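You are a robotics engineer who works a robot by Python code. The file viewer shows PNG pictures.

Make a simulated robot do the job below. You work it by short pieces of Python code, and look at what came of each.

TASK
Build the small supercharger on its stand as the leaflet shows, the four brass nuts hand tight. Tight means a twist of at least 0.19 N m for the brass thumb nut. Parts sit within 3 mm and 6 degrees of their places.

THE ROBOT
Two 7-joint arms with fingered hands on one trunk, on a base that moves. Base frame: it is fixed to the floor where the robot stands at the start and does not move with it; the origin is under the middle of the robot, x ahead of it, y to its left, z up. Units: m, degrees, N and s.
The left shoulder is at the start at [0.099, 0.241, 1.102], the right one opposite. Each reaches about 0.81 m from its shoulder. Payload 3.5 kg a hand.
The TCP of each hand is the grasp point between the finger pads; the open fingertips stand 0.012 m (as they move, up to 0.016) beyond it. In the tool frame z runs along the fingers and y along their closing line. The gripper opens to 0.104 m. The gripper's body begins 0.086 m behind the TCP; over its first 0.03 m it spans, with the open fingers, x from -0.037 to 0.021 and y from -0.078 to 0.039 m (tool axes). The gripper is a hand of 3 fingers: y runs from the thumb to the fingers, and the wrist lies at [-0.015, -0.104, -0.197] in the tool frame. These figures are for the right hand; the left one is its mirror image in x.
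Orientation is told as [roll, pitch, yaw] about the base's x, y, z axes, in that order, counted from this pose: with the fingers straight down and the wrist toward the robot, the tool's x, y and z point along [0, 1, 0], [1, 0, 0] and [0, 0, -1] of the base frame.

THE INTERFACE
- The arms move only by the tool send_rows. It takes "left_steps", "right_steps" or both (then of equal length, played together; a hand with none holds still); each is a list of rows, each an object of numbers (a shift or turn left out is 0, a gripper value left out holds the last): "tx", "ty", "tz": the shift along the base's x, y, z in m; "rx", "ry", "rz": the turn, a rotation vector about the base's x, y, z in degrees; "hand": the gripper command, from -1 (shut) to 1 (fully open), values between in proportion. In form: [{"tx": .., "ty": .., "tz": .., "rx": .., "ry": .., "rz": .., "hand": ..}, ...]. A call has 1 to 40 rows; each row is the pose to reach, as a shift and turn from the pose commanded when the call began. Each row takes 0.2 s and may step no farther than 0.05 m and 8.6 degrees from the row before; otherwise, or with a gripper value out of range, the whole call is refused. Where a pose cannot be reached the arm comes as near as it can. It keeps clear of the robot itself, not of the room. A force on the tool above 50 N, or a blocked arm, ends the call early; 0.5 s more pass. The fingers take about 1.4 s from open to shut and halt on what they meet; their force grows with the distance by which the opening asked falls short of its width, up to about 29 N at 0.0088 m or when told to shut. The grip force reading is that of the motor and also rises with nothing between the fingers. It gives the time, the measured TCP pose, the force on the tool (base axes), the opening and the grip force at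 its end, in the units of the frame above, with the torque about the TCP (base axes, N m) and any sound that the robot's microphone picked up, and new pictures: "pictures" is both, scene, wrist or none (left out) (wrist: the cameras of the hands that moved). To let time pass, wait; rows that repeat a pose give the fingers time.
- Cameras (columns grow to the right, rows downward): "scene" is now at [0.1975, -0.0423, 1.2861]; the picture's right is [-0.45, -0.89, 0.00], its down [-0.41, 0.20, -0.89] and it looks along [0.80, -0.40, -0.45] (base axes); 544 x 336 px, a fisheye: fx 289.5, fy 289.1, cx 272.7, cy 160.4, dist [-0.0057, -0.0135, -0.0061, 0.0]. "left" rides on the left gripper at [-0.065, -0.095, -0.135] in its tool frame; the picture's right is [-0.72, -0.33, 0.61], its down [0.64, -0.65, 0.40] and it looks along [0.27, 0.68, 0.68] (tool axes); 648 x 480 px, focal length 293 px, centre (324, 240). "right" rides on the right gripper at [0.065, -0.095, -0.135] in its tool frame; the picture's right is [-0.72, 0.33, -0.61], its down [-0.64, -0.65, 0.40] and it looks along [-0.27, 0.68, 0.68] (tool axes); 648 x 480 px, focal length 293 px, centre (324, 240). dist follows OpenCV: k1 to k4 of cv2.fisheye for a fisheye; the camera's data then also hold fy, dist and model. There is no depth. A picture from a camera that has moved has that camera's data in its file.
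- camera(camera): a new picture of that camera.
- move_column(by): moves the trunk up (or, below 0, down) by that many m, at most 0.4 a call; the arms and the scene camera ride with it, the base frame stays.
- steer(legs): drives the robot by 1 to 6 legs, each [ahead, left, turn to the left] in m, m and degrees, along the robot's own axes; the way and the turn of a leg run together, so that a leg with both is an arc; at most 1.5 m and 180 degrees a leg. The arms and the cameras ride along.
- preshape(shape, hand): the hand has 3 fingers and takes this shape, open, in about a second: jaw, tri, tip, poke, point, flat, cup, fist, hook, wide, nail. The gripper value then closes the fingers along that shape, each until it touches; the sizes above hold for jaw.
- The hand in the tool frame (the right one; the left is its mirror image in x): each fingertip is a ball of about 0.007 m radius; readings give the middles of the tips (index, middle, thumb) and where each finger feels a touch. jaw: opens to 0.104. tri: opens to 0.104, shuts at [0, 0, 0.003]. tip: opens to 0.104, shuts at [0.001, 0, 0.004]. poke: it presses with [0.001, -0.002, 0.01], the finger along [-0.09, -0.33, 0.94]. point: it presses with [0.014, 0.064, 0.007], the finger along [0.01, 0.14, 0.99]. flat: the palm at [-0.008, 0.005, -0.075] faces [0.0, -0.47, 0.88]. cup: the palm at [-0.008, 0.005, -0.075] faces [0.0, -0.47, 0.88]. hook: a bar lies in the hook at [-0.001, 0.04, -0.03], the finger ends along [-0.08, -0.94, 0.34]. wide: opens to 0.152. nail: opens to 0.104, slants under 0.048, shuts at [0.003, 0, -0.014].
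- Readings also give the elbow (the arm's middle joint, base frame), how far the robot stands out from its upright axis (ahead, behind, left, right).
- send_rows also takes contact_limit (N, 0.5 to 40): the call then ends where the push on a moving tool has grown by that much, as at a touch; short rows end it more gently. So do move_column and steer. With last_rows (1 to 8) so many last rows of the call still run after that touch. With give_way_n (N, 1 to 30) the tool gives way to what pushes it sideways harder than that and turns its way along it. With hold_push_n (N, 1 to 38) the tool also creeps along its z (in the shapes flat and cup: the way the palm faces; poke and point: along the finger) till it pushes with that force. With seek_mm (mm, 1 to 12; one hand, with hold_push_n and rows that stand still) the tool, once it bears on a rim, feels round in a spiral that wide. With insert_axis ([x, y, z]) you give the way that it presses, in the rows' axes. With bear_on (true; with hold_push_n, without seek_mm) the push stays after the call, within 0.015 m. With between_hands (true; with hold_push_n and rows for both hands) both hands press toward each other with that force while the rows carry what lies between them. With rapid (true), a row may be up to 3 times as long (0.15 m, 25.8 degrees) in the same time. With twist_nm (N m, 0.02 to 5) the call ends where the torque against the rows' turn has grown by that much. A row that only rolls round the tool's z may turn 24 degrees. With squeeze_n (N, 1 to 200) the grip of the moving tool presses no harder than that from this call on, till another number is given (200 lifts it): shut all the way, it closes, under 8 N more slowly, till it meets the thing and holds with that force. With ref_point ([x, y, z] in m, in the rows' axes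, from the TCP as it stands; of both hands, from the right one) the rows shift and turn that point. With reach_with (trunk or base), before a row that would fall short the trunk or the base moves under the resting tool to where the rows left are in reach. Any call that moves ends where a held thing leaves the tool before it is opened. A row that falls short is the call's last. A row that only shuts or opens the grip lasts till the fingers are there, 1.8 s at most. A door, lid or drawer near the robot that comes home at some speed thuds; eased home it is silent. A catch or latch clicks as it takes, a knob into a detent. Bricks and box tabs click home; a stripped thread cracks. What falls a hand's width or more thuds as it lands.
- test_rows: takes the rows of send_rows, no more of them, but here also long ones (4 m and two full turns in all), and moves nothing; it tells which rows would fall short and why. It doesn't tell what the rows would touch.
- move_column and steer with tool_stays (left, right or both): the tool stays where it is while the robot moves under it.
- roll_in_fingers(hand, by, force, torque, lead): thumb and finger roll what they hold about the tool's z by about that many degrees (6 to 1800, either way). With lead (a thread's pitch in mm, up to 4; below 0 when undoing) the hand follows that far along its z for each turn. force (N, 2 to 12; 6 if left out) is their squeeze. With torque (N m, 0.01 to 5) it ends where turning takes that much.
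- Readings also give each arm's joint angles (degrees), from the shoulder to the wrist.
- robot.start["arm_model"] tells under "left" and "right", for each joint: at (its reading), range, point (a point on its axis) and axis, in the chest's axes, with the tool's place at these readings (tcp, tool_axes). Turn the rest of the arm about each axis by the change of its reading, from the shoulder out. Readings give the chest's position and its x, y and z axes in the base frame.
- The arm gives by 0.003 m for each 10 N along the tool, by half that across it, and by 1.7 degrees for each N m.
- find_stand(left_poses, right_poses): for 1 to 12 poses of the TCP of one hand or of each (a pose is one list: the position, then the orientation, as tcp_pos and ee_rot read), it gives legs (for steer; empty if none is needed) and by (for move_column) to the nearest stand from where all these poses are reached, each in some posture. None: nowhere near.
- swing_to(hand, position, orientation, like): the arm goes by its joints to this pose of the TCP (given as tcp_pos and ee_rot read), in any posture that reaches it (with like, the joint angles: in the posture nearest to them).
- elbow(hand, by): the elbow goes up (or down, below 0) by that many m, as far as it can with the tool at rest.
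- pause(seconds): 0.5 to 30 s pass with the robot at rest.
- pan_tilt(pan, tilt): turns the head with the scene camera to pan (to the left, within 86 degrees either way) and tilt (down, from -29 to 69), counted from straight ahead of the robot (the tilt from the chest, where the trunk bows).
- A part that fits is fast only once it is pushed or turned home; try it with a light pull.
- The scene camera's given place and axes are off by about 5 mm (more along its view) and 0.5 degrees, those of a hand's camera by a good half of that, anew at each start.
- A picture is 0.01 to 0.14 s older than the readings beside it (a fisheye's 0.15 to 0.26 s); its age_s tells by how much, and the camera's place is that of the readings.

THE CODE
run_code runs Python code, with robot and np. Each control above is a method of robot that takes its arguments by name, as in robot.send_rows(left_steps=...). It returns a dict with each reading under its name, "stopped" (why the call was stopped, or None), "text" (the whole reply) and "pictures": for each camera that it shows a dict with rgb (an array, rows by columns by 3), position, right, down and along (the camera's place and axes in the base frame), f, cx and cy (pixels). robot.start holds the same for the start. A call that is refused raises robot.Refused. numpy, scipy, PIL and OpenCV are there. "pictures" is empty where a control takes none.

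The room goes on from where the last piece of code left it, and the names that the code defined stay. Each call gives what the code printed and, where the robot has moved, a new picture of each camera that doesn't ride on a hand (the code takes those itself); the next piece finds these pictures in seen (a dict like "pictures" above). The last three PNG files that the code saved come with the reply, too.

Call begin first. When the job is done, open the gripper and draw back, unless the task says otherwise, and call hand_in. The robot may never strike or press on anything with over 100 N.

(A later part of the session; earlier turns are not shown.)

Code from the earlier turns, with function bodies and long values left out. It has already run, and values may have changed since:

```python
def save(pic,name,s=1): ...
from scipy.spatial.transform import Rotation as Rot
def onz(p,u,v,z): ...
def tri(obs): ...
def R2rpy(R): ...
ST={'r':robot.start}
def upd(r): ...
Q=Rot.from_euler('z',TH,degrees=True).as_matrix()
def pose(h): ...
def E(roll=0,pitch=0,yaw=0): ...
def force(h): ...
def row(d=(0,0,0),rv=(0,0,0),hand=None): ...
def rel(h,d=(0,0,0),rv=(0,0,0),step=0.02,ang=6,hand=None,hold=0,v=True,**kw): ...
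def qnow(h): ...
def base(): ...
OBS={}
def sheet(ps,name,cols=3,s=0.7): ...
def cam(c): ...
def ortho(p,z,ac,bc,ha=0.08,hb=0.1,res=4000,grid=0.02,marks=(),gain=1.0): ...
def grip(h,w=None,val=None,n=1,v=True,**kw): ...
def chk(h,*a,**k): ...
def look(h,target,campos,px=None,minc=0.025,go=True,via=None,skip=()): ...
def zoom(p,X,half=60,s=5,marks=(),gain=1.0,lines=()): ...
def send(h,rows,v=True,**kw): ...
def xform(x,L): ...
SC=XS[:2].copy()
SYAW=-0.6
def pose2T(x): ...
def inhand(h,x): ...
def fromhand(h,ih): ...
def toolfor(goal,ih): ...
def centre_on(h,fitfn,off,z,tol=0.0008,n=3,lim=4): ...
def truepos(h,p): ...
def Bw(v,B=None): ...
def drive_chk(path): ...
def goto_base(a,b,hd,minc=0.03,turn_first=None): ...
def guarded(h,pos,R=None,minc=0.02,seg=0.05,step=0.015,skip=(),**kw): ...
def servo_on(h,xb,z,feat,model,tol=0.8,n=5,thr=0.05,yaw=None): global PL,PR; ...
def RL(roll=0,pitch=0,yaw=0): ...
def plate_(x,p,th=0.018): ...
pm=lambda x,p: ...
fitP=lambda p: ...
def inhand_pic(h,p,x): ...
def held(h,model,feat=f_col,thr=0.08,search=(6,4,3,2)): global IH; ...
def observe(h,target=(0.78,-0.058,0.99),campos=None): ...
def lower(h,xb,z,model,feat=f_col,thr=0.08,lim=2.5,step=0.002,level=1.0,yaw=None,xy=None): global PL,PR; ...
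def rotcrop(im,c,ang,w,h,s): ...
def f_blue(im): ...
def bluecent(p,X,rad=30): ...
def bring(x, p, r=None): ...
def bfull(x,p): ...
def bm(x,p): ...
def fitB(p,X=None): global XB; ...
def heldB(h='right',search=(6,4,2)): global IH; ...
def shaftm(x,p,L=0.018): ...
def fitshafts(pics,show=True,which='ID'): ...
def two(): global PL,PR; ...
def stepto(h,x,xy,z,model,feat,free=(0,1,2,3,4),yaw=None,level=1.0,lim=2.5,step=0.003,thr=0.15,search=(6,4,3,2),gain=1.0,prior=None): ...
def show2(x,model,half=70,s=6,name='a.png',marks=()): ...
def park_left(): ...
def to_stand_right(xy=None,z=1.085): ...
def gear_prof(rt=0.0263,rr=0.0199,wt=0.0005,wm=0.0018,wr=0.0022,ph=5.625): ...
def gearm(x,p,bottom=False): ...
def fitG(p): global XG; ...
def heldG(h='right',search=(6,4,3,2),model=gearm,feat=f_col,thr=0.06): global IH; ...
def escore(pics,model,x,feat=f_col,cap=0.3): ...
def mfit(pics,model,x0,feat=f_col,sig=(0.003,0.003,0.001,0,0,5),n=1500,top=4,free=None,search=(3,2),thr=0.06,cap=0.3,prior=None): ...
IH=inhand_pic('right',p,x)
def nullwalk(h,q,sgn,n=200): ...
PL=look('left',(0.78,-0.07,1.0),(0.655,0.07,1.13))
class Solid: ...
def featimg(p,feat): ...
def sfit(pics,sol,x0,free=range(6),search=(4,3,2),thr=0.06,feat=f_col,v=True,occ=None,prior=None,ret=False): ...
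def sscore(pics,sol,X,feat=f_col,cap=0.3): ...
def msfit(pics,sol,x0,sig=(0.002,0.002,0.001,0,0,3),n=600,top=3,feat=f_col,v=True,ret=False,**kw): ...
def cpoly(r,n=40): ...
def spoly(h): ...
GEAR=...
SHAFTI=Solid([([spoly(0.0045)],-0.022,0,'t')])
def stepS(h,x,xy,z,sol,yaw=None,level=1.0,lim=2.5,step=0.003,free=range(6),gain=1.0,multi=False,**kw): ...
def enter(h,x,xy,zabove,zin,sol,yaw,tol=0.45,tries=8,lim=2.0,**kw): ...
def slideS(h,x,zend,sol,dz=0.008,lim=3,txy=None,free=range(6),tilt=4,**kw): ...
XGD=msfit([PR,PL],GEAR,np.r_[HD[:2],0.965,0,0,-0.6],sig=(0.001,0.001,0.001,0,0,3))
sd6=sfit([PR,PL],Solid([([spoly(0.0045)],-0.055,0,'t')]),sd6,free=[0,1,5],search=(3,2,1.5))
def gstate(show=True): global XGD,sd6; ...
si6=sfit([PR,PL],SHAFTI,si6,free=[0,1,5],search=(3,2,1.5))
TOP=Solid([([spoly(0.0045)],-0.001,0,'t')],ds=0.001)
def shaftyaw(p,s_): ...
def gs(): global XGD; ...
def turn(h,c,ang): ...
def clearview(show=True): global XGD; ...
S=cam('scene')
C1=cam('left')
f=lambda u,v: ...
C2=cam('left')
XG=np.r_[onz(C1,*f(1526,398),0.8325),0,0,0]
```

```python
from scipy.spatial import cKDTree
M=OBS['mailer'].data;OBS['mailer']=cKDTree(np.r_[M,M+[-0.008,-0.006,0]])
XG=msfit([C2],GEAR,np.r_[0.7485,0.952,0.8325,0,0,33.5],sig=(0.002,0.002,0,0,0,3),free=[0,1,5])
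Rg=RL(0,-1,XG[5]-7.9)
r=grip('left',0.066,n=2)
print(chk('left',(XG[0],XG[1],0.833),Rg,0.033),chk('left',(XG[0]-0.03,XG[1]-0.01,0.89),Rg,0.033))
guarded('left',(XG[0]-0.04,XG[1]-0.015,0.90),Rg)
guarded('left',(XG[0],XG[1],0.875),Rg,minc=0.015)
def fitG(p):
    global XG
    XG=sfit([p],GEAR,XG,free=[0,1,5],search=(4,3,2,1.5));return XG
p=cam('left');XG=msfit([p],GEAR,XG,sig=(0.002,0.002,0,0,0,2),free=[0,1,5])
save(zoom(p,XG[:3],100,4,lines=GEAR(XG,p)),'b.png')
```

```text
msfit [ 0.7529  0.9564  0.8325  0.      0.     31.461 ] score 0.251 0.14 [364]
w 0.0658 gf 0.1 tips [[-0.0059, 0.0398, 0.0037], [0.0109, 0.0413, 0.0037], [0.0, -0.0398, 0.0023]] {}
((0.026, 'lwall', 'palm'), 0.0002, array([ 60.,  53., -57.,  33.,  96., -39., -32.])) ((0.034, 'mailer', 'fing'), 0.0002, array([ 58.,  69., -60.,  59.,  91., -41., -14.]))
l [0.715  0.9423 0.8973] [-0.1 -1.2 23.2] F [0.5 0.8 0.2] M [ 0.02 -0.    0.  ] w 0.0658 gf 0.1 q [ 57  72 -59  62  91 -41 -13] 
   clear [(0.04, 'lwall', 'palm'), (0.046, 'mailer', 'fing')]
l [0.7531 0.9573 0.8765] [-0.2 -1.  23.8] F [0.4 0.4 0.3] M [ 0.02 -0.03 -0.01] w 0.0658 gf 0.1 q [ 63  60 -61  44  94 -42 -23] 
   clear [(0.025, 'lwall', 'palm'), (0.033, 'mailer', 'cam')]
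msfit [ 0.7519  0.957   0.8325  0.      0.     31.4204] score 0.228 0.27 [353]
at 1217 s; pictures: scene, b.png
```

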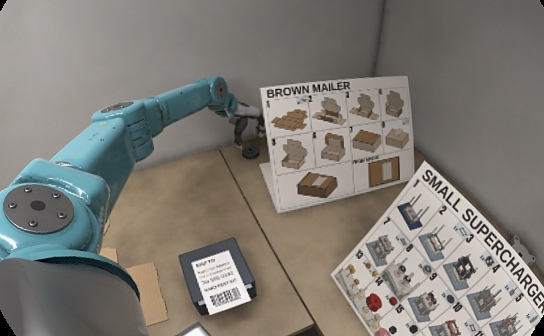

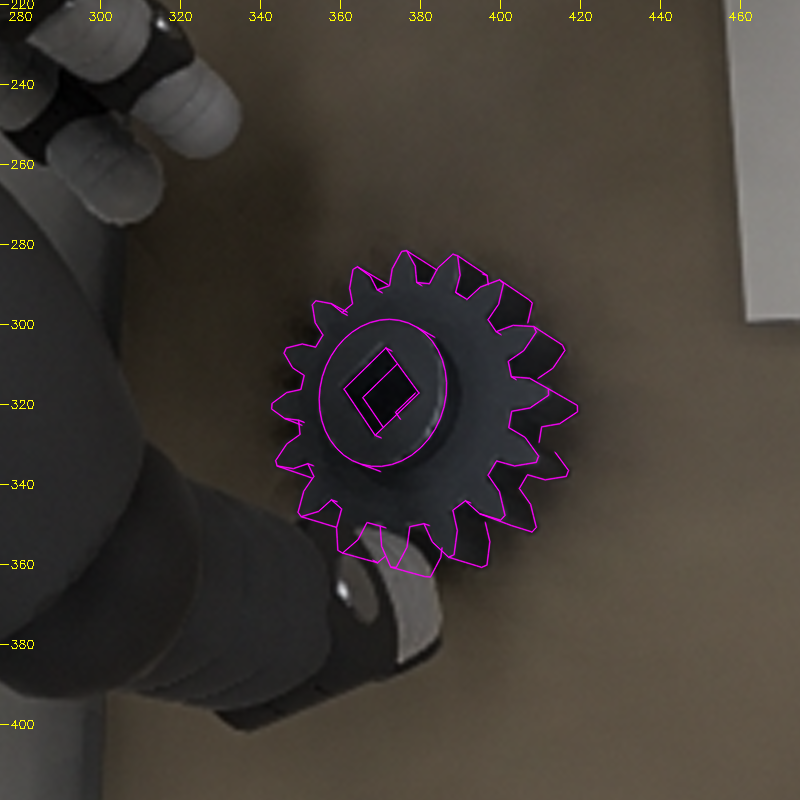

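```python
p=centre_on('left',fitG,(0.001,0.0,0),0.85,n=2)
p=centre_on('left',fitG,(0.001,0.0,0),0.8335,n=1,lim=2.5)
def touchdown(h,n=4,d=0.0008):
    for i in range(n):
        r=send(h,[row()]*2,v=False) if i==0 else rel(h,(0,0,-d),hold=2,v=False)
        f=Q.T@np.array(r[h+'_mean force']);print(pose(h)[0],f.round(1),r.get(h+'_touch'))
        if r.get(h+'_touch') or f[2]>1.5:break
    return r
touchdown('left')
r=grip('left',val=-1,n=3,squeeze_n=12)
r=rel('left',(0,0,0.02),step=0.004,hold=1)
def heldS(h,sol,sig=None,**kw):
    global IH
    p=cam(h);t=truepos(h,p);R=pose(h)[1];x0=np.r_[t+R@IH[0],Rot.from_matrix(R@IH[1]).as_euler('xyz',degrees=True)]
    if sig is None: x,med,n=sfit([p],sol,x0,v=False,ret=True,search=(3,2,1.5),**kw)
    else: x,med,n=msfit([p],sol,x0,sig=sig,n=1500,v=False,ret=True,**kw)
    IH=inhand_pic(h,p,x)
    print('held',IH[0],x[3:6].round(1),round(med,2),n,ST['r'][h+'_width'],ST['r'][h+'_finger_force'],ST['r'].get(h+'_touch'));return p,x
t,R=pose('left');IH=inhand('left',np.r_[t+R@[0.001,-0.003,0],0,0,XG[5]])
p,x=heldS('left',GEAR,sig=(0.002,0.002,0.001,0,0,4))
save(zoom(p,x[:3],70,6,lines=GEAR(x,p),gain=1.4),'b.png')
```

```text
sfit [ 0.7519  0.957   0.8325  0.      0.     31.4315] [352] 0.27
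  d [ -0.8  -1.2 -26.5]
sfit [ 0.7523  0.9563  0.8325  0.      0.     31.4251] [353] 0.25
  d [ 1.2 -0.1 -0.6]
sfit [ 0.7508  0.9557  0.8325  0.      0.     31.4015] [335] 0.26
  d [  0.5  -0.6 -15.9]
[0.7523 0.9559 0.8336] [-0.4 -0.  -0. ] None
[0.7527 0.9552 0.8329] [-0.5 -0.1  0.2] None
[0.7526 0.9552 0.8329] [-0.2  0.1 -0.1] None
[0.7521 0.9562 0.8323] [-0.9  0.4  1.9] [None, None, [-0.0039, -0.046, 0.0105]]
w 0.0425 gf 12.4 tips [[-0.0068, 0.0253, 0.0033], [0.0111, 0.028, 0.0043], [-0.0006, -0.0324, 0.0033]] {'left_touch': [[-0.005, 0.0222, 0.0044], [0.0097, 0.0228, 0.0036], [-0.0012, -0.0302, 0.0039]]}
l [0.7521 0.9544 0.8506] [-0.2 -1.1 23.8] F [-0.3  0.1 -2.1] M [ 0.   -0.01 -0.01] w 0.0424 gf 11.8 q [ 61  57 -59  40  94 -40 -26] 
   > left_touch: [[-0.0061, 0.0216, 0.0046], [0.0097, 0.0223, 0.0029], [0.0, -0.0275, 0.0031]] | left joints allow a turn about the tool's z of: [0.0, 0.0] | stops so far: 1
held [ 0.0014 -0.0014 -0.0013] [-0.7  0.3 34.2] 0.31 [288] 0.0424 11.8 [[-0.0061, 0.0216, 0.0046], [0.0097, 0.0223, 0.0029], [0.0, -0.0275, 0.0031]]
at 1226 s; pictures: scene, b.png
```

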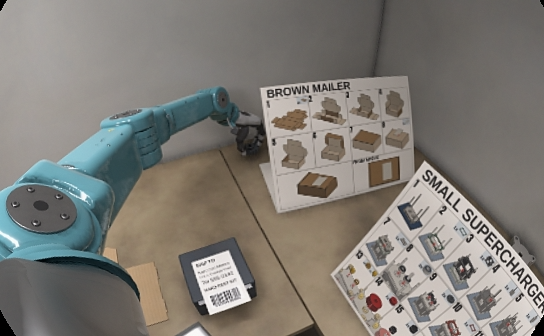

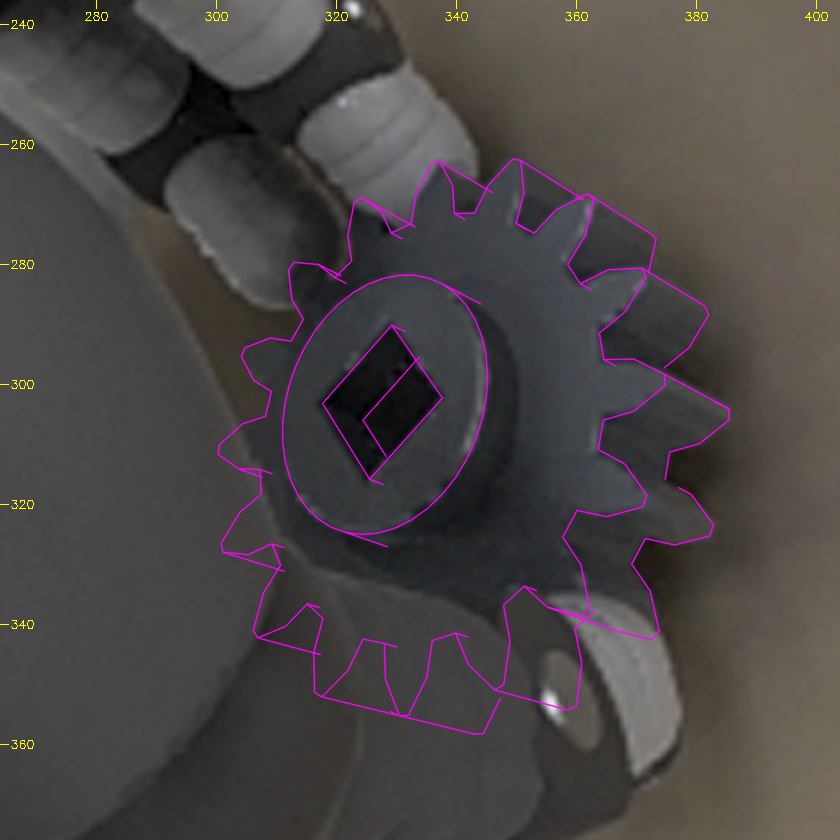

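```python
guarded('left',(0.745,0.95,0.88),Rg,minc=0.015,step=0.01)
guarded('left',(0.70,0.93,0.92),Rg,minc=0.015,step=0.012)
guarded('left',(0.66,0.88,0.99),Rg,step=0.012)
guarded('left',(0.63,0.80,1.10),RL(0,-1,20),step=0.012)
guarded('left',(0.63,0.72,1.17),RL(0,-1,15),step=0.012)
p,x=heldS('left',GEAR)
print(drive_chk([(0.28,0.1,20),(0.28,0.1,0),(0.28,-0.14,0)]))
```

```text
l [0.7455 0.9523 0.881 ] [ 0.3 -0.7 23.7] F [ 0.6 -0.2 -0.6] M [ 0.02 -0.    0.  ] w 0.0424 gf 12.0 q [ 61  63 -60  50  90 -42 -18] 
   clear [(0.03, 'lwall', 'palm'), (0.037, 'mailer', 'cam')]
l [0.6995 0.9302 0.9189] [ 0.2 -0.9 23.6] F [-0.6 -0.3 -1.9] M [0.01 0.03 0.01] w 0.0424 gf 12.8 q [ 56  78 -60  72  89 -41  -6] 
   clear [(0.042, 'mailer', 'fing'), (0.052, 'lwall', 'palm')]
l [0.6606 0.88   0.9892] [-0.4 -0.8 23.8] F [-0.4 -0.1 -1.2] M [0.01 0.   0.02] w 0.0419 gf 12.0 q [ 56  94 -58  95  87 -44   8] 
   clear [(0.046, 'mailer', 'fing'), (0.102, 'lwall', 'palm')]
l [0.629  0.8002 1.0995] [ 0.  -0.9 19.8] F [ 0.3 -0.6 -1.5] M [-0.01  0.01  0.02] w 0.0418 gf 11.8 q [ 66 106 -51 115  92 -58  14] 
   clear [(0.085, 'mailer', 'fing'), (0.182, 'lwall', 'palm')]
l [0.6301 0.7201 1.1724] [ 0.2 -1.  15. ] F [ 0.1  0.3 -1.3] M [-0.03  0.03 -0.02] w 0.0418 gf 11.8 q [ 71 102 -35 124  97 -76  23] 
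   clear [(0.164, 'mailer', 'fing'), (0.222, 'chest', 'cam')]
held [ 0.0016 -0.0017 -0.0011] [-1.   0.7 25.1] 0.3 [296] 0.0418 11.8 [[-0.0055, 0.0216, 0.0037], [0.0101, 0.0229, 0.0036], [0.0001, -0.0276, 0.0033]]
(0.143, 'shaft', 'fing', 'right')
at 1240 s; pictures: scene
```

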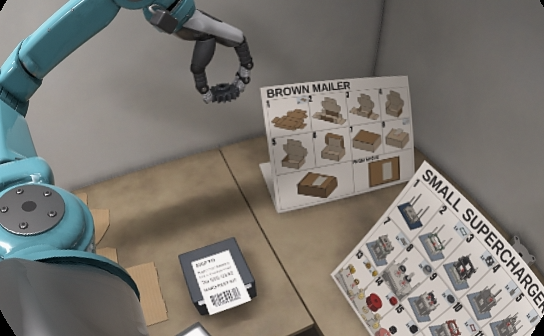

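```python
goto_base(0.28,0.1,0,turn_first=False);goto_base(0.28,-0.14,0)
r=upd(robot.pan_tilt(pan=5,tilt=45))
p,x=heldS('left',GEAR);print(pose('left')[0],qnow('left'))
pos,R=toolfor(np.r_[si6[:2],1.06,0,0,4.9],IH);print(pos,R2rpy(R))
guarded('left',(0.66,0.10,1.15),RL(0,-1,-5),step=0.012)
guarded('left',pos+[0,0,0.03],R,minc=0.01,step=0.012)
p,x=heldS('left',GEAR)
r=grip('right',0.005,n=2,v=False)
guarded('right',Bw((0.38,-0.30,1.15)),RL(0,0,10))
PR=look('right',(0.78,-0.045,0.975),(0.66,-0.19,1.09))
sheet([PR,p],'a.png',2,1.2)
```

```text
base [0.2834 0.1004 0.    ] (0.143, 'shaft', 'fing', 'right')
base [ 0.2762 -0.1365 -0.2   ] (0.216, 'leaf', 'fing', 'left')
held [ 0.0031 -0.0011  0.0006] [-0.2  0.7  4.7] 0.33 [288] 0.0407 11.9 [[-0.0045, 0.022, 0.0038], [0.0103, 0.0236, 0.0038], [0.0015, -0.0288, 0.003]]
[0.6557 0.2723 1.1706] [ 71.1 101.5 -35.3 124.   96.7 -76.2  23.1]
[ 0.7817 -0.0366  1.0606] [ 0.3384 -1.515  -4.8272]
l [0.658  0.0998 1.1522] [ 0.2 -1.2 -5.4] F [ 0.1 -0.4 -1.4] M [-0.02 -0.01 -0.01] w 0.0404 gf 11.8 q [  84   63  -40  141   79 -105   63] 
   clear [(0.074, 'chest', 'cam'), (0.171, 'studs', 'fing')]
l [ 0.7806 -0.0378  1.093 ] [ 0.3 -1.4 -4.9] F [ 0.3  0.6 -1.9] M [ 0.    0.02 -0.01] w 0.0397 gf 11.9 q [ 88  33 -66 116  54 -98  67] 
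   clear [(0.068, 'shaft', 'fing'), (0.082, 'studs', 'thumb')]
held [ 0.0013 -0.001   0.0005] [-0.8 -0.8  5.3] 0.34 [293] 0.0397 11.9 [[-0.0059, 0.0205, 0.0048], [0.01, 0.0229, 0.0036], [0.0005, -0.0284, 0.0027]]
r [ 0.6548 -0.4404  1.1474] [ 0.3  0.2 10.1] F [-0.7 -0.3  0.2] M [-0.01 -0.04 -0.04] w 0.0058 gf 0.1 q [ 91  82 -51 137  88 -86  45] 
   clear [(0.125, 'chest', 'cam'), (0.282, 'other', 'cam')]
look [ 0.7796 -0.1553  0.9607] [ 21. -10.  20.] (0.04, 'studs', 'fing') [ 66.   35.8 -72.8 112.9  37.4 -54.2  64.9]
at 1269 s; pictures: scene, a.png
```

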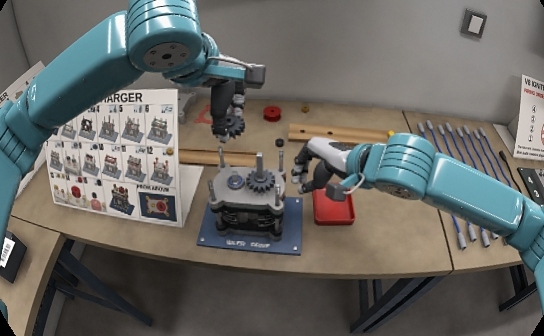

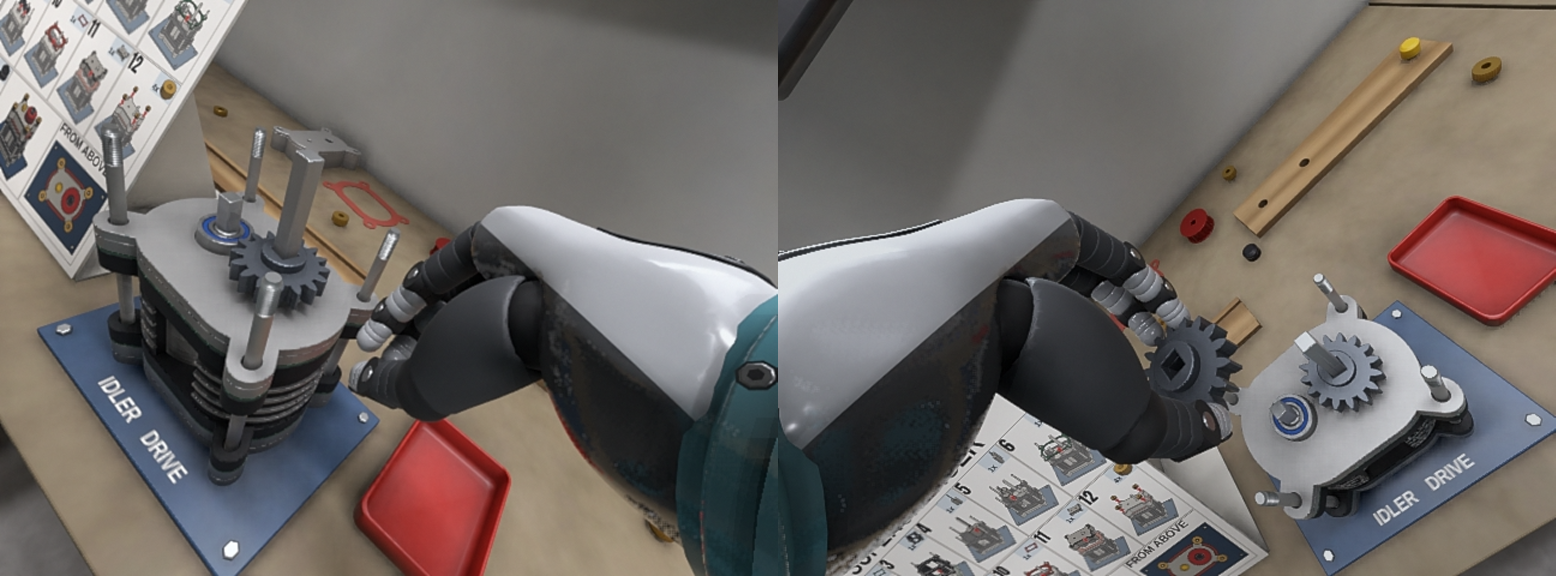

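```python
two()
XGD=sfit([PR,PL],GEAR,XGD,free=[0,1,2,5],search=(4,3,2,1.5));si6=sfit([PR,PL],SHAFTI,si6,free=[0,1,2,5],search=(3,2,1.5));print(shaftyaw(PL,si6),shaftyaw(PR,si6),shaftyaw(PL,sd6))
t,R=pose('left');w=chk('left',np.r_[t[:2],0.966],R,0.026,('shaft','studs'));print(w)
x=fromhand('left',IH);YI=2*SYAW-XGD[5];print(YI)
x,ok=stepS('left',x,si6[:2],1.01,GEAR,yaw=YI,step=0.01,lim=4,multi=True)
x,ok=stepS('left',x,si6[:2],0.994,GEAR,yaw=YI,step=0.004)
sheet([zoom(p,x[:3]-[0,0.015,0.01],90,5,lines=GEAR(x,p)+GEAR(XGD,p)) for p in (PR,PL)],'a.png',2,1)
```

```text
sfit [ 0.7806 -0.0815  0.9663 -0.1256 -0.1738 -6.0908] [317, 360] 0.32
sfit [ 0.7814 -0.0336  0.9769  0.      0.     -0.0495] [42, 41] 0.3
-2.5977209923658098 -9.937941498841527 -1.165824490623561
((0.043, 'other', 'cam'), 0.0, array([ 75.,  35., -76., 116.,  38., -87.,  71.]))
4.89084276007458
[0.3 3.2] 1.0084 [0.4 1.3 3.8] 0.32 [275, 296] F [ 0.6  0.2 -1. ] 0.0408 11.9
[-0.5 -0.8] 0.9953 [ 0.2 -0.1  5.5] 0.3 [280, 294] F [-0.1  0.3 -0.8] 0.0405 12.1
at 1274 s; pictures: scene, a.png
```

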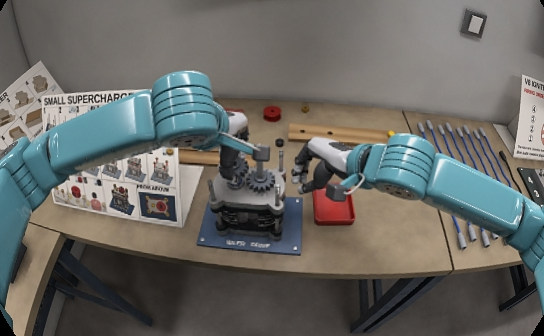

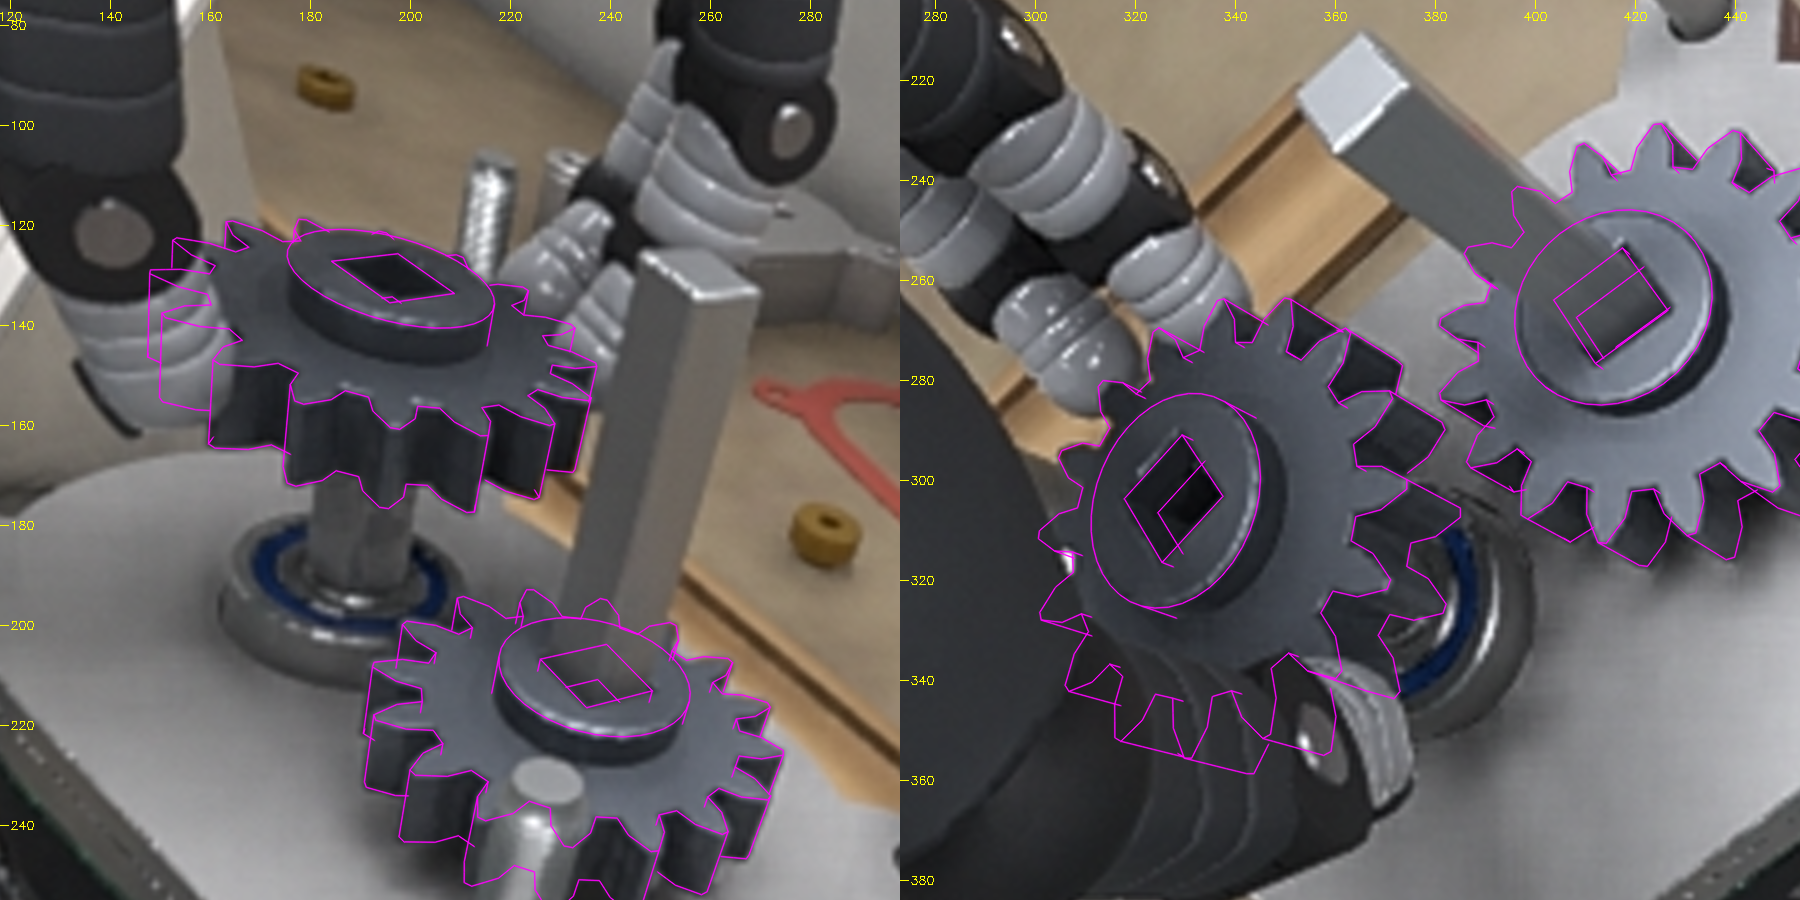

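```python
from matplotlib.path import Path
```

```text
Traceback (most recent call last):
  File "code183", line 1, in <module>
    from matplotlib.path import Path
ModuleNotFoundError: No module named 'matplotlib'
at 1274 s; pictures: none, as the robot has not moved
```

```python
PRF=gear_prof(0.0262,0.0201,wm=0.0023,wr=0.0027,ph=5.5);PRD=np.concatenate([np.linspace(a,b,12) for a,b in zip(PRF[:-1],PRF[1:])])
def meshgap(xa,xb):
    A=xform(np.r_[xa[:2],0,0,0,xa[5]],[PRD])[0];B=xform(np.r_[xb[:2],0,0,0,xb[5]],[PRD])[0]
    d=cKDTree(A).query(B)[0];o,R=pose2T(np.r_[xa[:2],0.005,0,0,xa[5]]);ins=GEAR.inside((B-o)@R)
    return round(float(-d[ins].max() if ins.any() else d.min())*1000,2)
print([(y,meshgap(XGD,np.r_[si6[:5],y])) for y in range(0,10)])
tg=(si6[:2]+np.array([0.7809,-0.0335]))/2
x,ok=enter('left',x,tg,0.9912,0.985,GEAR,4.3,tries=3)
print(ok);show2(x,GEAR,70,6)
```

```text
[(0, -0.86), (1, -0.5), (2, -0.22), (3, 0.22), (4, 0.59), (5, 0.57), (6, 0.19), (7, -0.21), (8, -0.54), (9, -0.9)]
[-0.7 -0.5] 0.9903 [-0.2 -0.1  5. ] 0.31 [285, 296] F [-1.1 -0.2 -1.7] 0.0405 12.0
[0.2 0. ] 0.9899 [-0.2 -0.2  4.5] 0.33 [289, 293] F [-0.2  0.3 -2.9] 0.0405 12.0
 try 0
[ 0.9 -0.1] 0.9867 [-0.4 -0.1  4. ] 0.32 [289, 294] F [-1.  -0.5 -1.1] 0.0405 12.2
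[1.1 0.2] 0.9905 [-0.3 -0.   4.7] 0.31 [285, 292] F [-0.7 -0.3 -1. ] 0.0405 11.5
[0.2 0.7] 0.9906 [ 0.1 -0.1  4.2] 0.32 [286, 295] F [ 0.3  0.7 -1.2] 0.0405 12.1
[-0.7 -0.1] 0.9914 [-0.   0.   4.1] 0.31 [287, 296] F [ 0.6  0.9 -2.4] 0.0405 11.7
[-0.6 -0. ] 0.9916 [0.1 0.1 4.6] 0.35 [284, 298] F [-0.1  0.2 -2.1] 0.0405 11.5
[-0.3 -0.1] 0.9915 [-0.  -0.   4.1] 0.31 [283, 292] F [-0.9  0.3 -1.8] 0.0405 12.0
 try 1
[-0.5 -0.7] 0.9849 [ 0.6 -1.1  4.9] 0.32 [299, 290] F [ 0.1 -0.3 -1.4] 0.041 12.0
True
at 1282 s; pictures: scene, a.png
```

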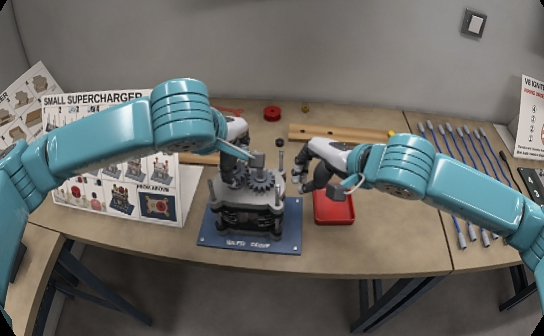

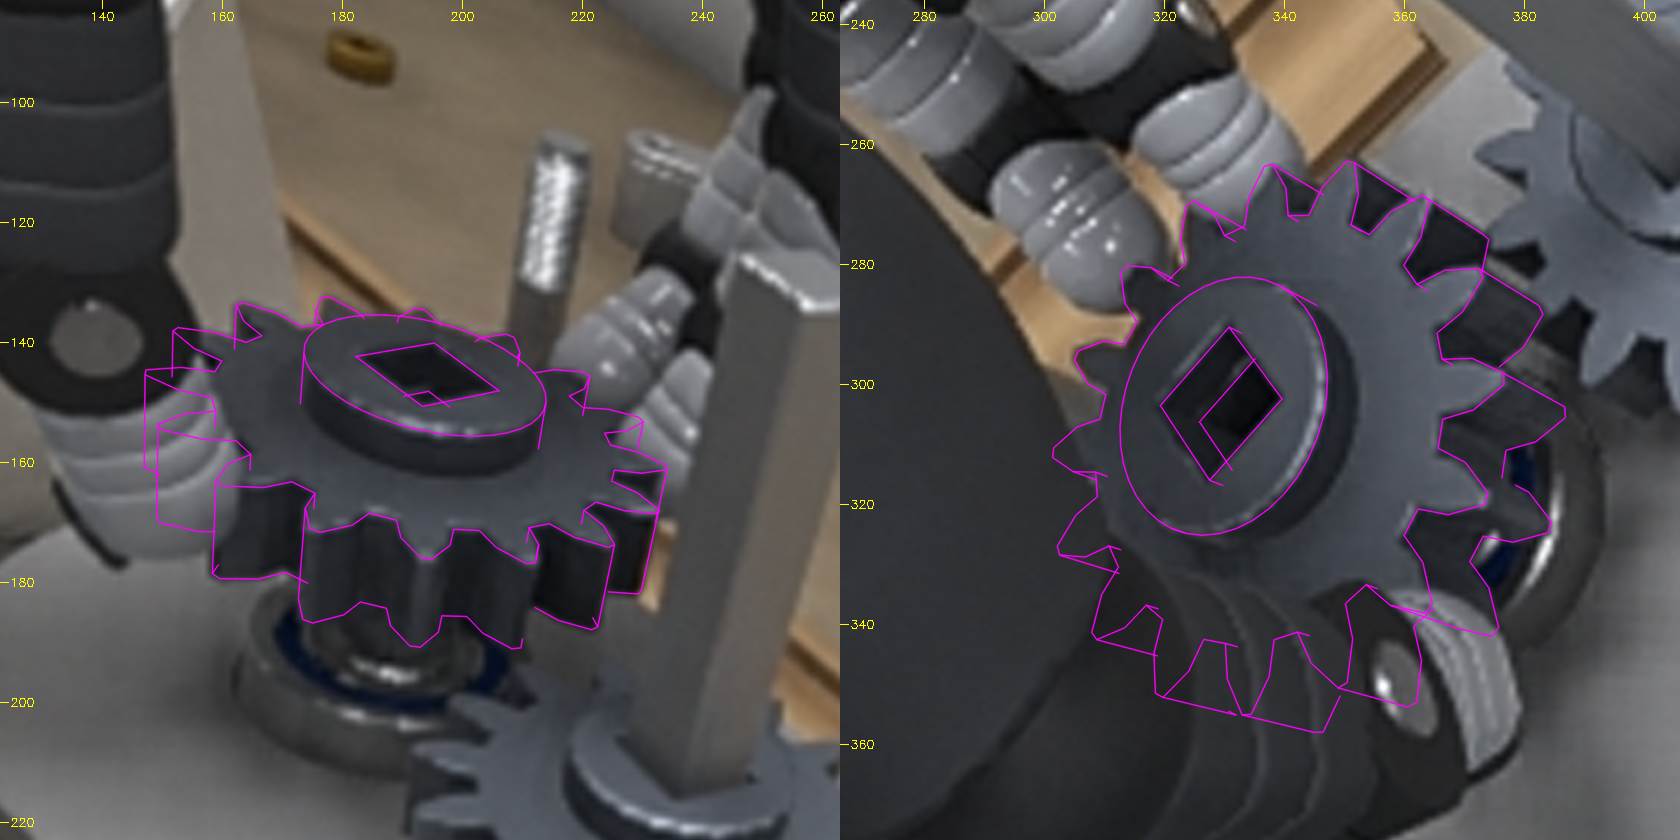

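```python
for z in (0.980,0.976,0.972,0.9695):
    x,ok=stepS('left',x,tg,z,GEAR,yaw=4.5,level=0.5,gain=0.7,step=0.001,lim=2)
    if not ok:break
XGD=sfit([PR,PL],GEAR,XGD,free=[0,1,2,5],search=(3,2,1.5))
sheet([zoom(p,x[:3]-[0,0.02,0.0],90,5,lines=GEAR(x,p)+GEAR(XGD,p)) for p in (PR,PL)],'a.png',2,1)
```

```text
[0.1 0.2] 0.9797 [ 0.6 -0.7  4.2] 0.32 [308, 289] F [ 0.5  0.4 -1.2] 0.041 12.3
[0.4 0.8] 0.9761 [ 0.1 -0.1  3.1] 0.33 [323, 297] F [-0.3 -1.4 -2.2] 0.0416 11.7
[-0.4 -0.1] 0.9727 [ 0.3 -0.1  4.7] 0.33 [304, 281] F [ 1.   0.3 -2.7] 0.0411 12.0
[ 0.4 -1. ] 0.9691 [ 0.5 -0.3  5.4] 0.38 [304, 273] F [-0.3  0.6 -3. ] 0.0412 11.6
sfit [ 0.7806 -0.0816  0.9666 -0.1256 -0.1738 -6.2793] [317, 334] 0.34
at 1288 s; pictures: scene, a.png
```

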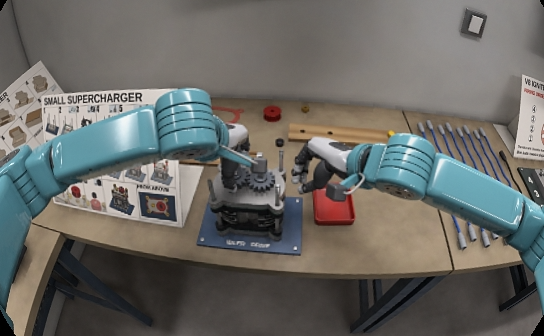

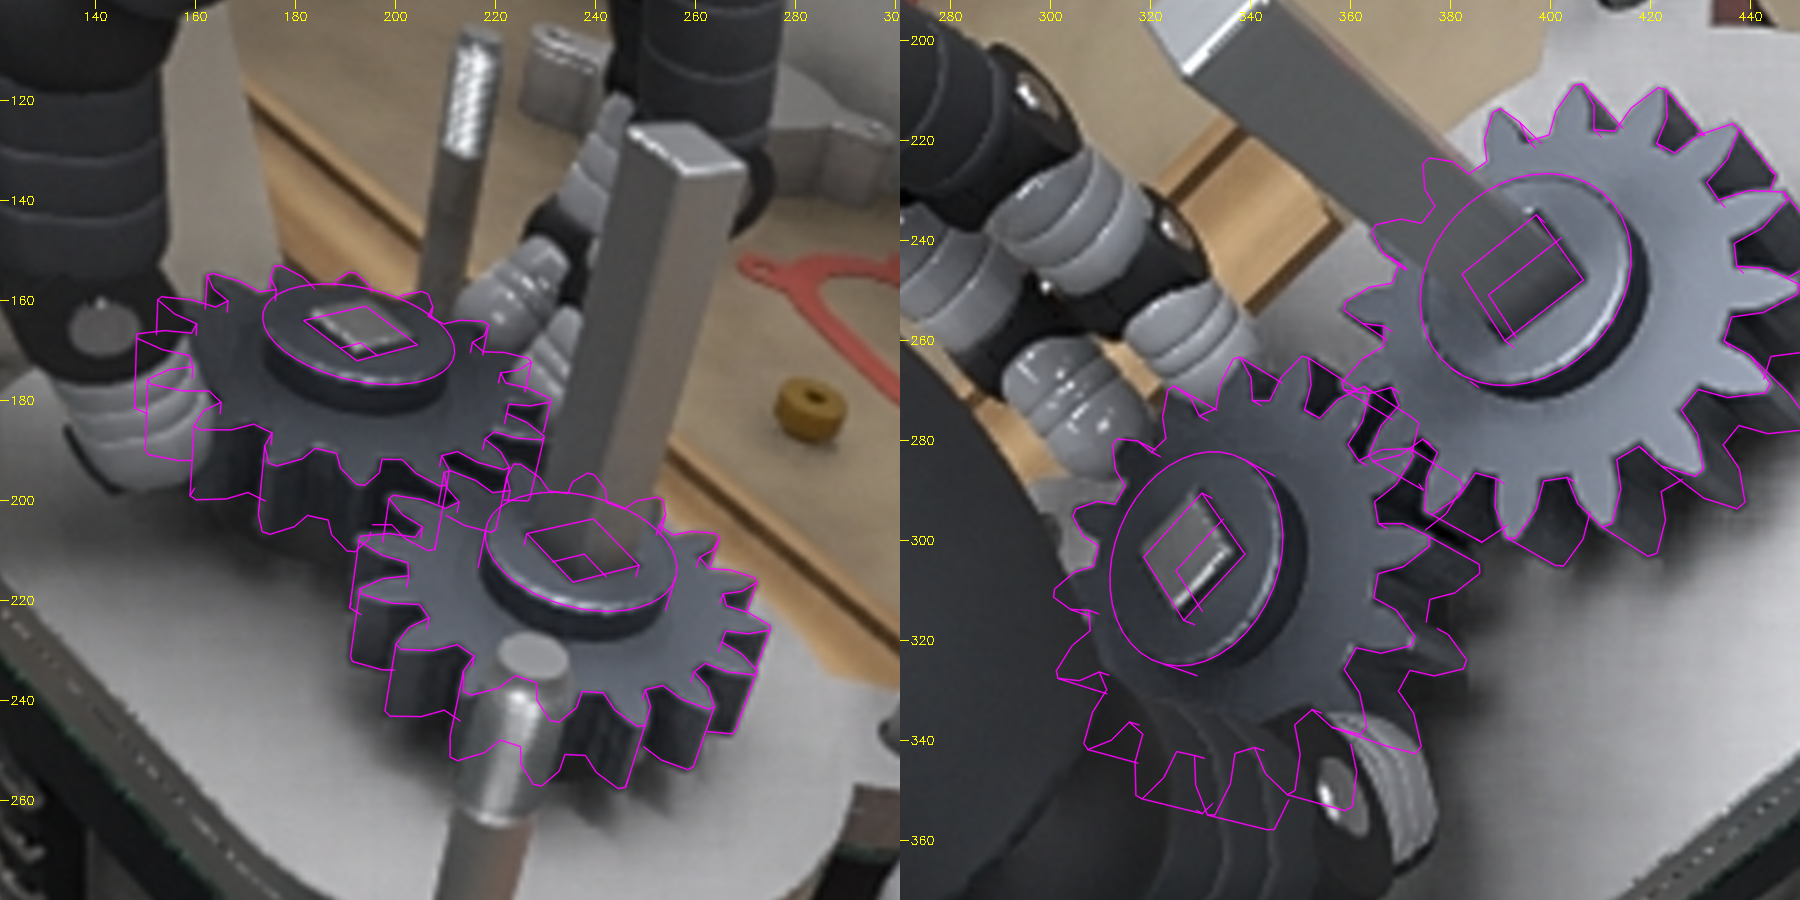

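```python
def gs2():
    global XGD,x
    two();x=sfit([PR,PL],GEAR,x,search=(4,3,2,1.5),v=False);XGD=sfit([PR,PL],GEAR,XGD,free=[0,1,2,5],search=(4,3,2,1.5),v=False)
    print('idler gear',x[[0,1,2]],x[3:].round(1),'drive gear',XGD[5].round(1),force('left').round(1),ST['r']['left_width'])
def turnto(goal):
    for i in range(7):
        e=goal-x[5]
        if abs(e)<0.6:break
        d=np.clip(e,-3,3);turn('left',x,d);x[5]+=0.8*d
        XGD[5]=np.clip(XGD[5],2*SYAW-x[5]-2,2*SYAW-x[5]+2);gs2()
        if ST['r']['left_width']<0.03:break
turnto(-6.0)
show2(x,GEAR,70,6)
```

```text
idler gear [ 0.781  -0.0342  0.9686] [ 0.3 -0.3  2.7] drive gear -4.9 [ 0.1  1.1 -2. ] 0.0412
idler gear [ 0.7821 -0.0342  0.9685] [ 0.6 -0.4 -0.5] drive gear -4.2 [-0.6  1.5 -2.5] 0.0412
idler gear [ 0.7816 -0.0341  0.969 ] [-0.   0.2 -3.6] drive gear -0.2 [ 0.6  0.9 -1.9] 0.041
idler gear [ 0.7819 -0.034   0.9689] [ 0.3  0.  -5.7] drive gear 0.8 [ 0.5  0.1 -1.3] 0.0416
at 1293 s; pictures: scene, a.png
```

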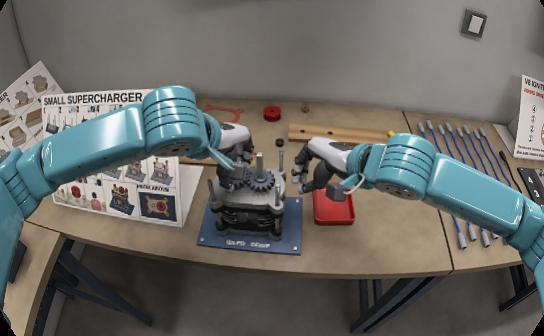

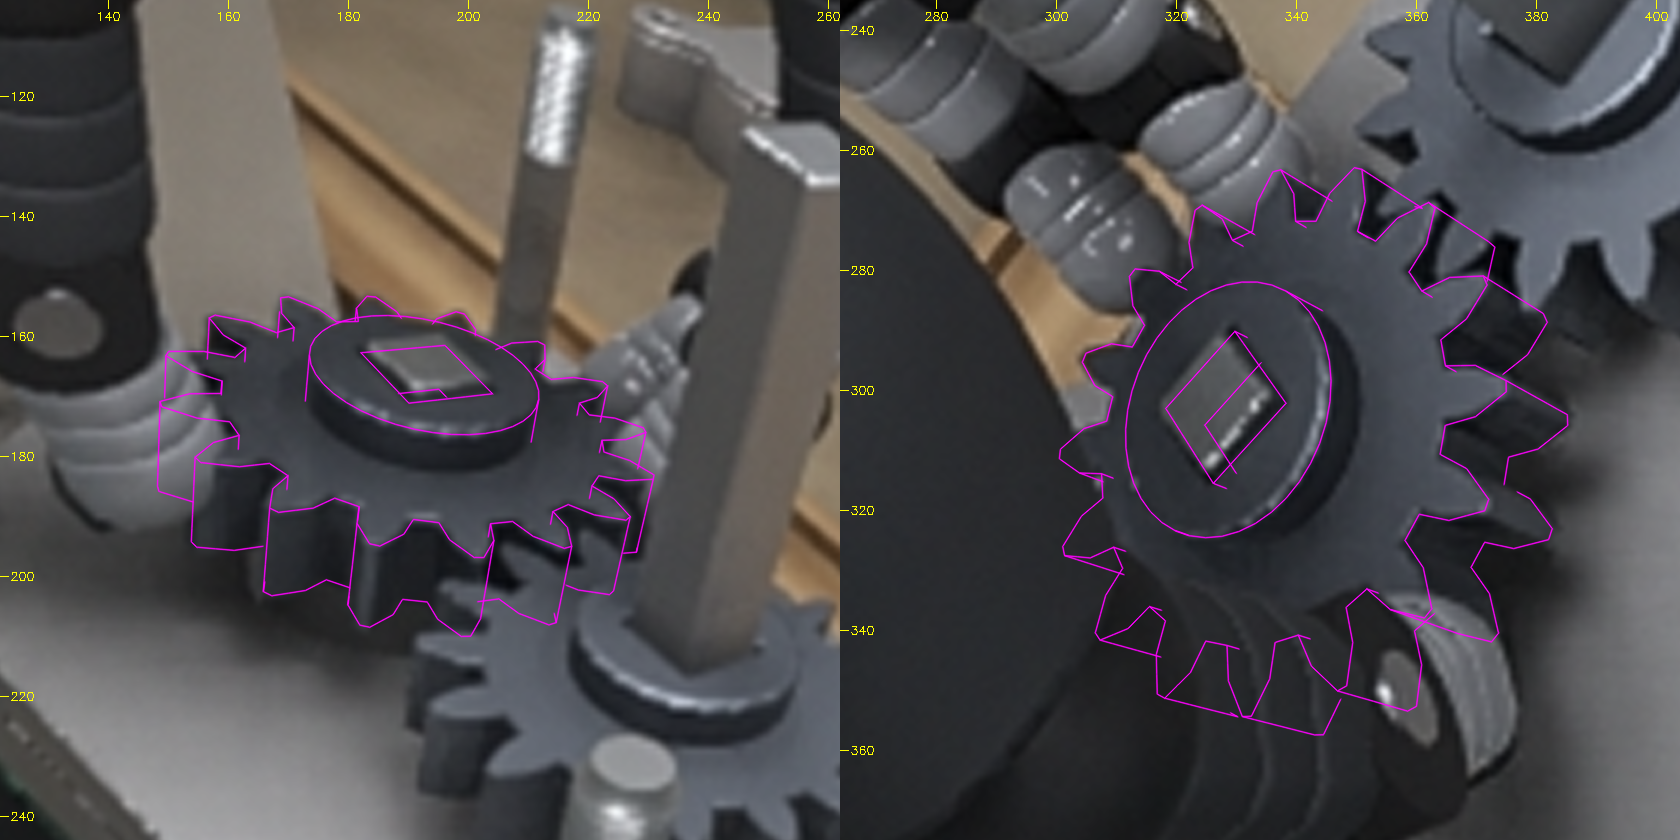

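```python
turnto(-0.6)
r=rel('left',(0,0,-0.0008),hold=1,v=False)
r=grip('left',0.060,n=2)
r=rel('left',(0,0,0.10),step=0.01,hold=1,contact_limit=5,v=False)
res=[]
for pos in ((0.80,0.005,1.075),(0.84,0.0,1.06)):
    guarded('left',pos,RL(0,0,0));two()
    XGI=sfit([PR,PL],GEAR,np.r_[x[:2],0.9666,0,0,x[5]],search=(4,3,2,1.5));XGD=sfit([PR,PL],GEAR,XGD,search=(4,3,2,1.5))
    si6[5]=0;sd6[5]=0;print('shafts',shaftyaw(PL,si6),shaftyaw(PL,sd6))
sheet([zoom(p,np.r_[SC,0.975],100,4,lines=TOP(si6,p)+TOP(sd6,p)) for p in (PR,PL)]+[ortho(PL,0.977,si6[0],si6[1],0.015,0.015,res=20000,grid=0.005),ortho(PL,1.0273,sd6[0],sd6[1],0.015,0.015,res=20000,grid=0.005)],'a.png',2,1)
```

```text
idler gear [ 0.7823 -0.0336  0.9688] [-1.   0.4 -3.1] drive gear 0.8 [-0.4 -0.4 -0.6] 0.0416
idler gear [ 0.7817 -0.0339  0.9688] [-1.  -0.  -0.9] drive gear 0.3 [ 0.3  0.7 -1.1] 0.0416
w 0.0584 gf 0.0 tips [[-0.0064, 0.038, 0.0038], [0.0112, 0.0363, 0.0044], [0.0, -0.0375, 0.0031]] {}
l [0.8015 0.0065 1.0741] [ 0.   0.1 -0.2] F [ 0.5 -0.5  0.3] M [ 0.02 -0.    0.01] w 0.0584 gf 0.1 q [ 87  39 -67 113  54 -95  66] 
   clear [(0.058, 'studs', 'fing'), (0.071, 'leaf', 'fing')]
sfit [ 0.7816 -0.0341  0.9664  0.4012 -0.124  -0.9859] [323, 381] 0.31
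sfit [ 0.7805 -0.0816  0.9665  0.3765 -0.0927  0.2598] [326, 352] 0.32
shafts -1.7164927920885134 -0.4839064674179238
l [0.8386 0.001  1.0592] [ 0.  -0.1  0.3] F [ 0.7 -0.6  0.6] M [-0.01  0.04 -0.03] w 0.0585 gf 0.2 q [ 86  35 -68 104  52 -90  62] 
   clear [(0.045, 'studs', 'thumb'), (0.064, 'leaf', 'fing')]
sfit [ 0.7816 -0.0341  0.9664  0.4253 -0.2253 -1.0346] [330, 341] 0.34
sfit [ 0.7806 -0.0817  0.9665  0.4305 -0.5021  0.2221] [325, 331] 0.35
shafts -1.0236893370084739 -1.3519044391684532
at 1305 s; pictures: scene, a.png
```

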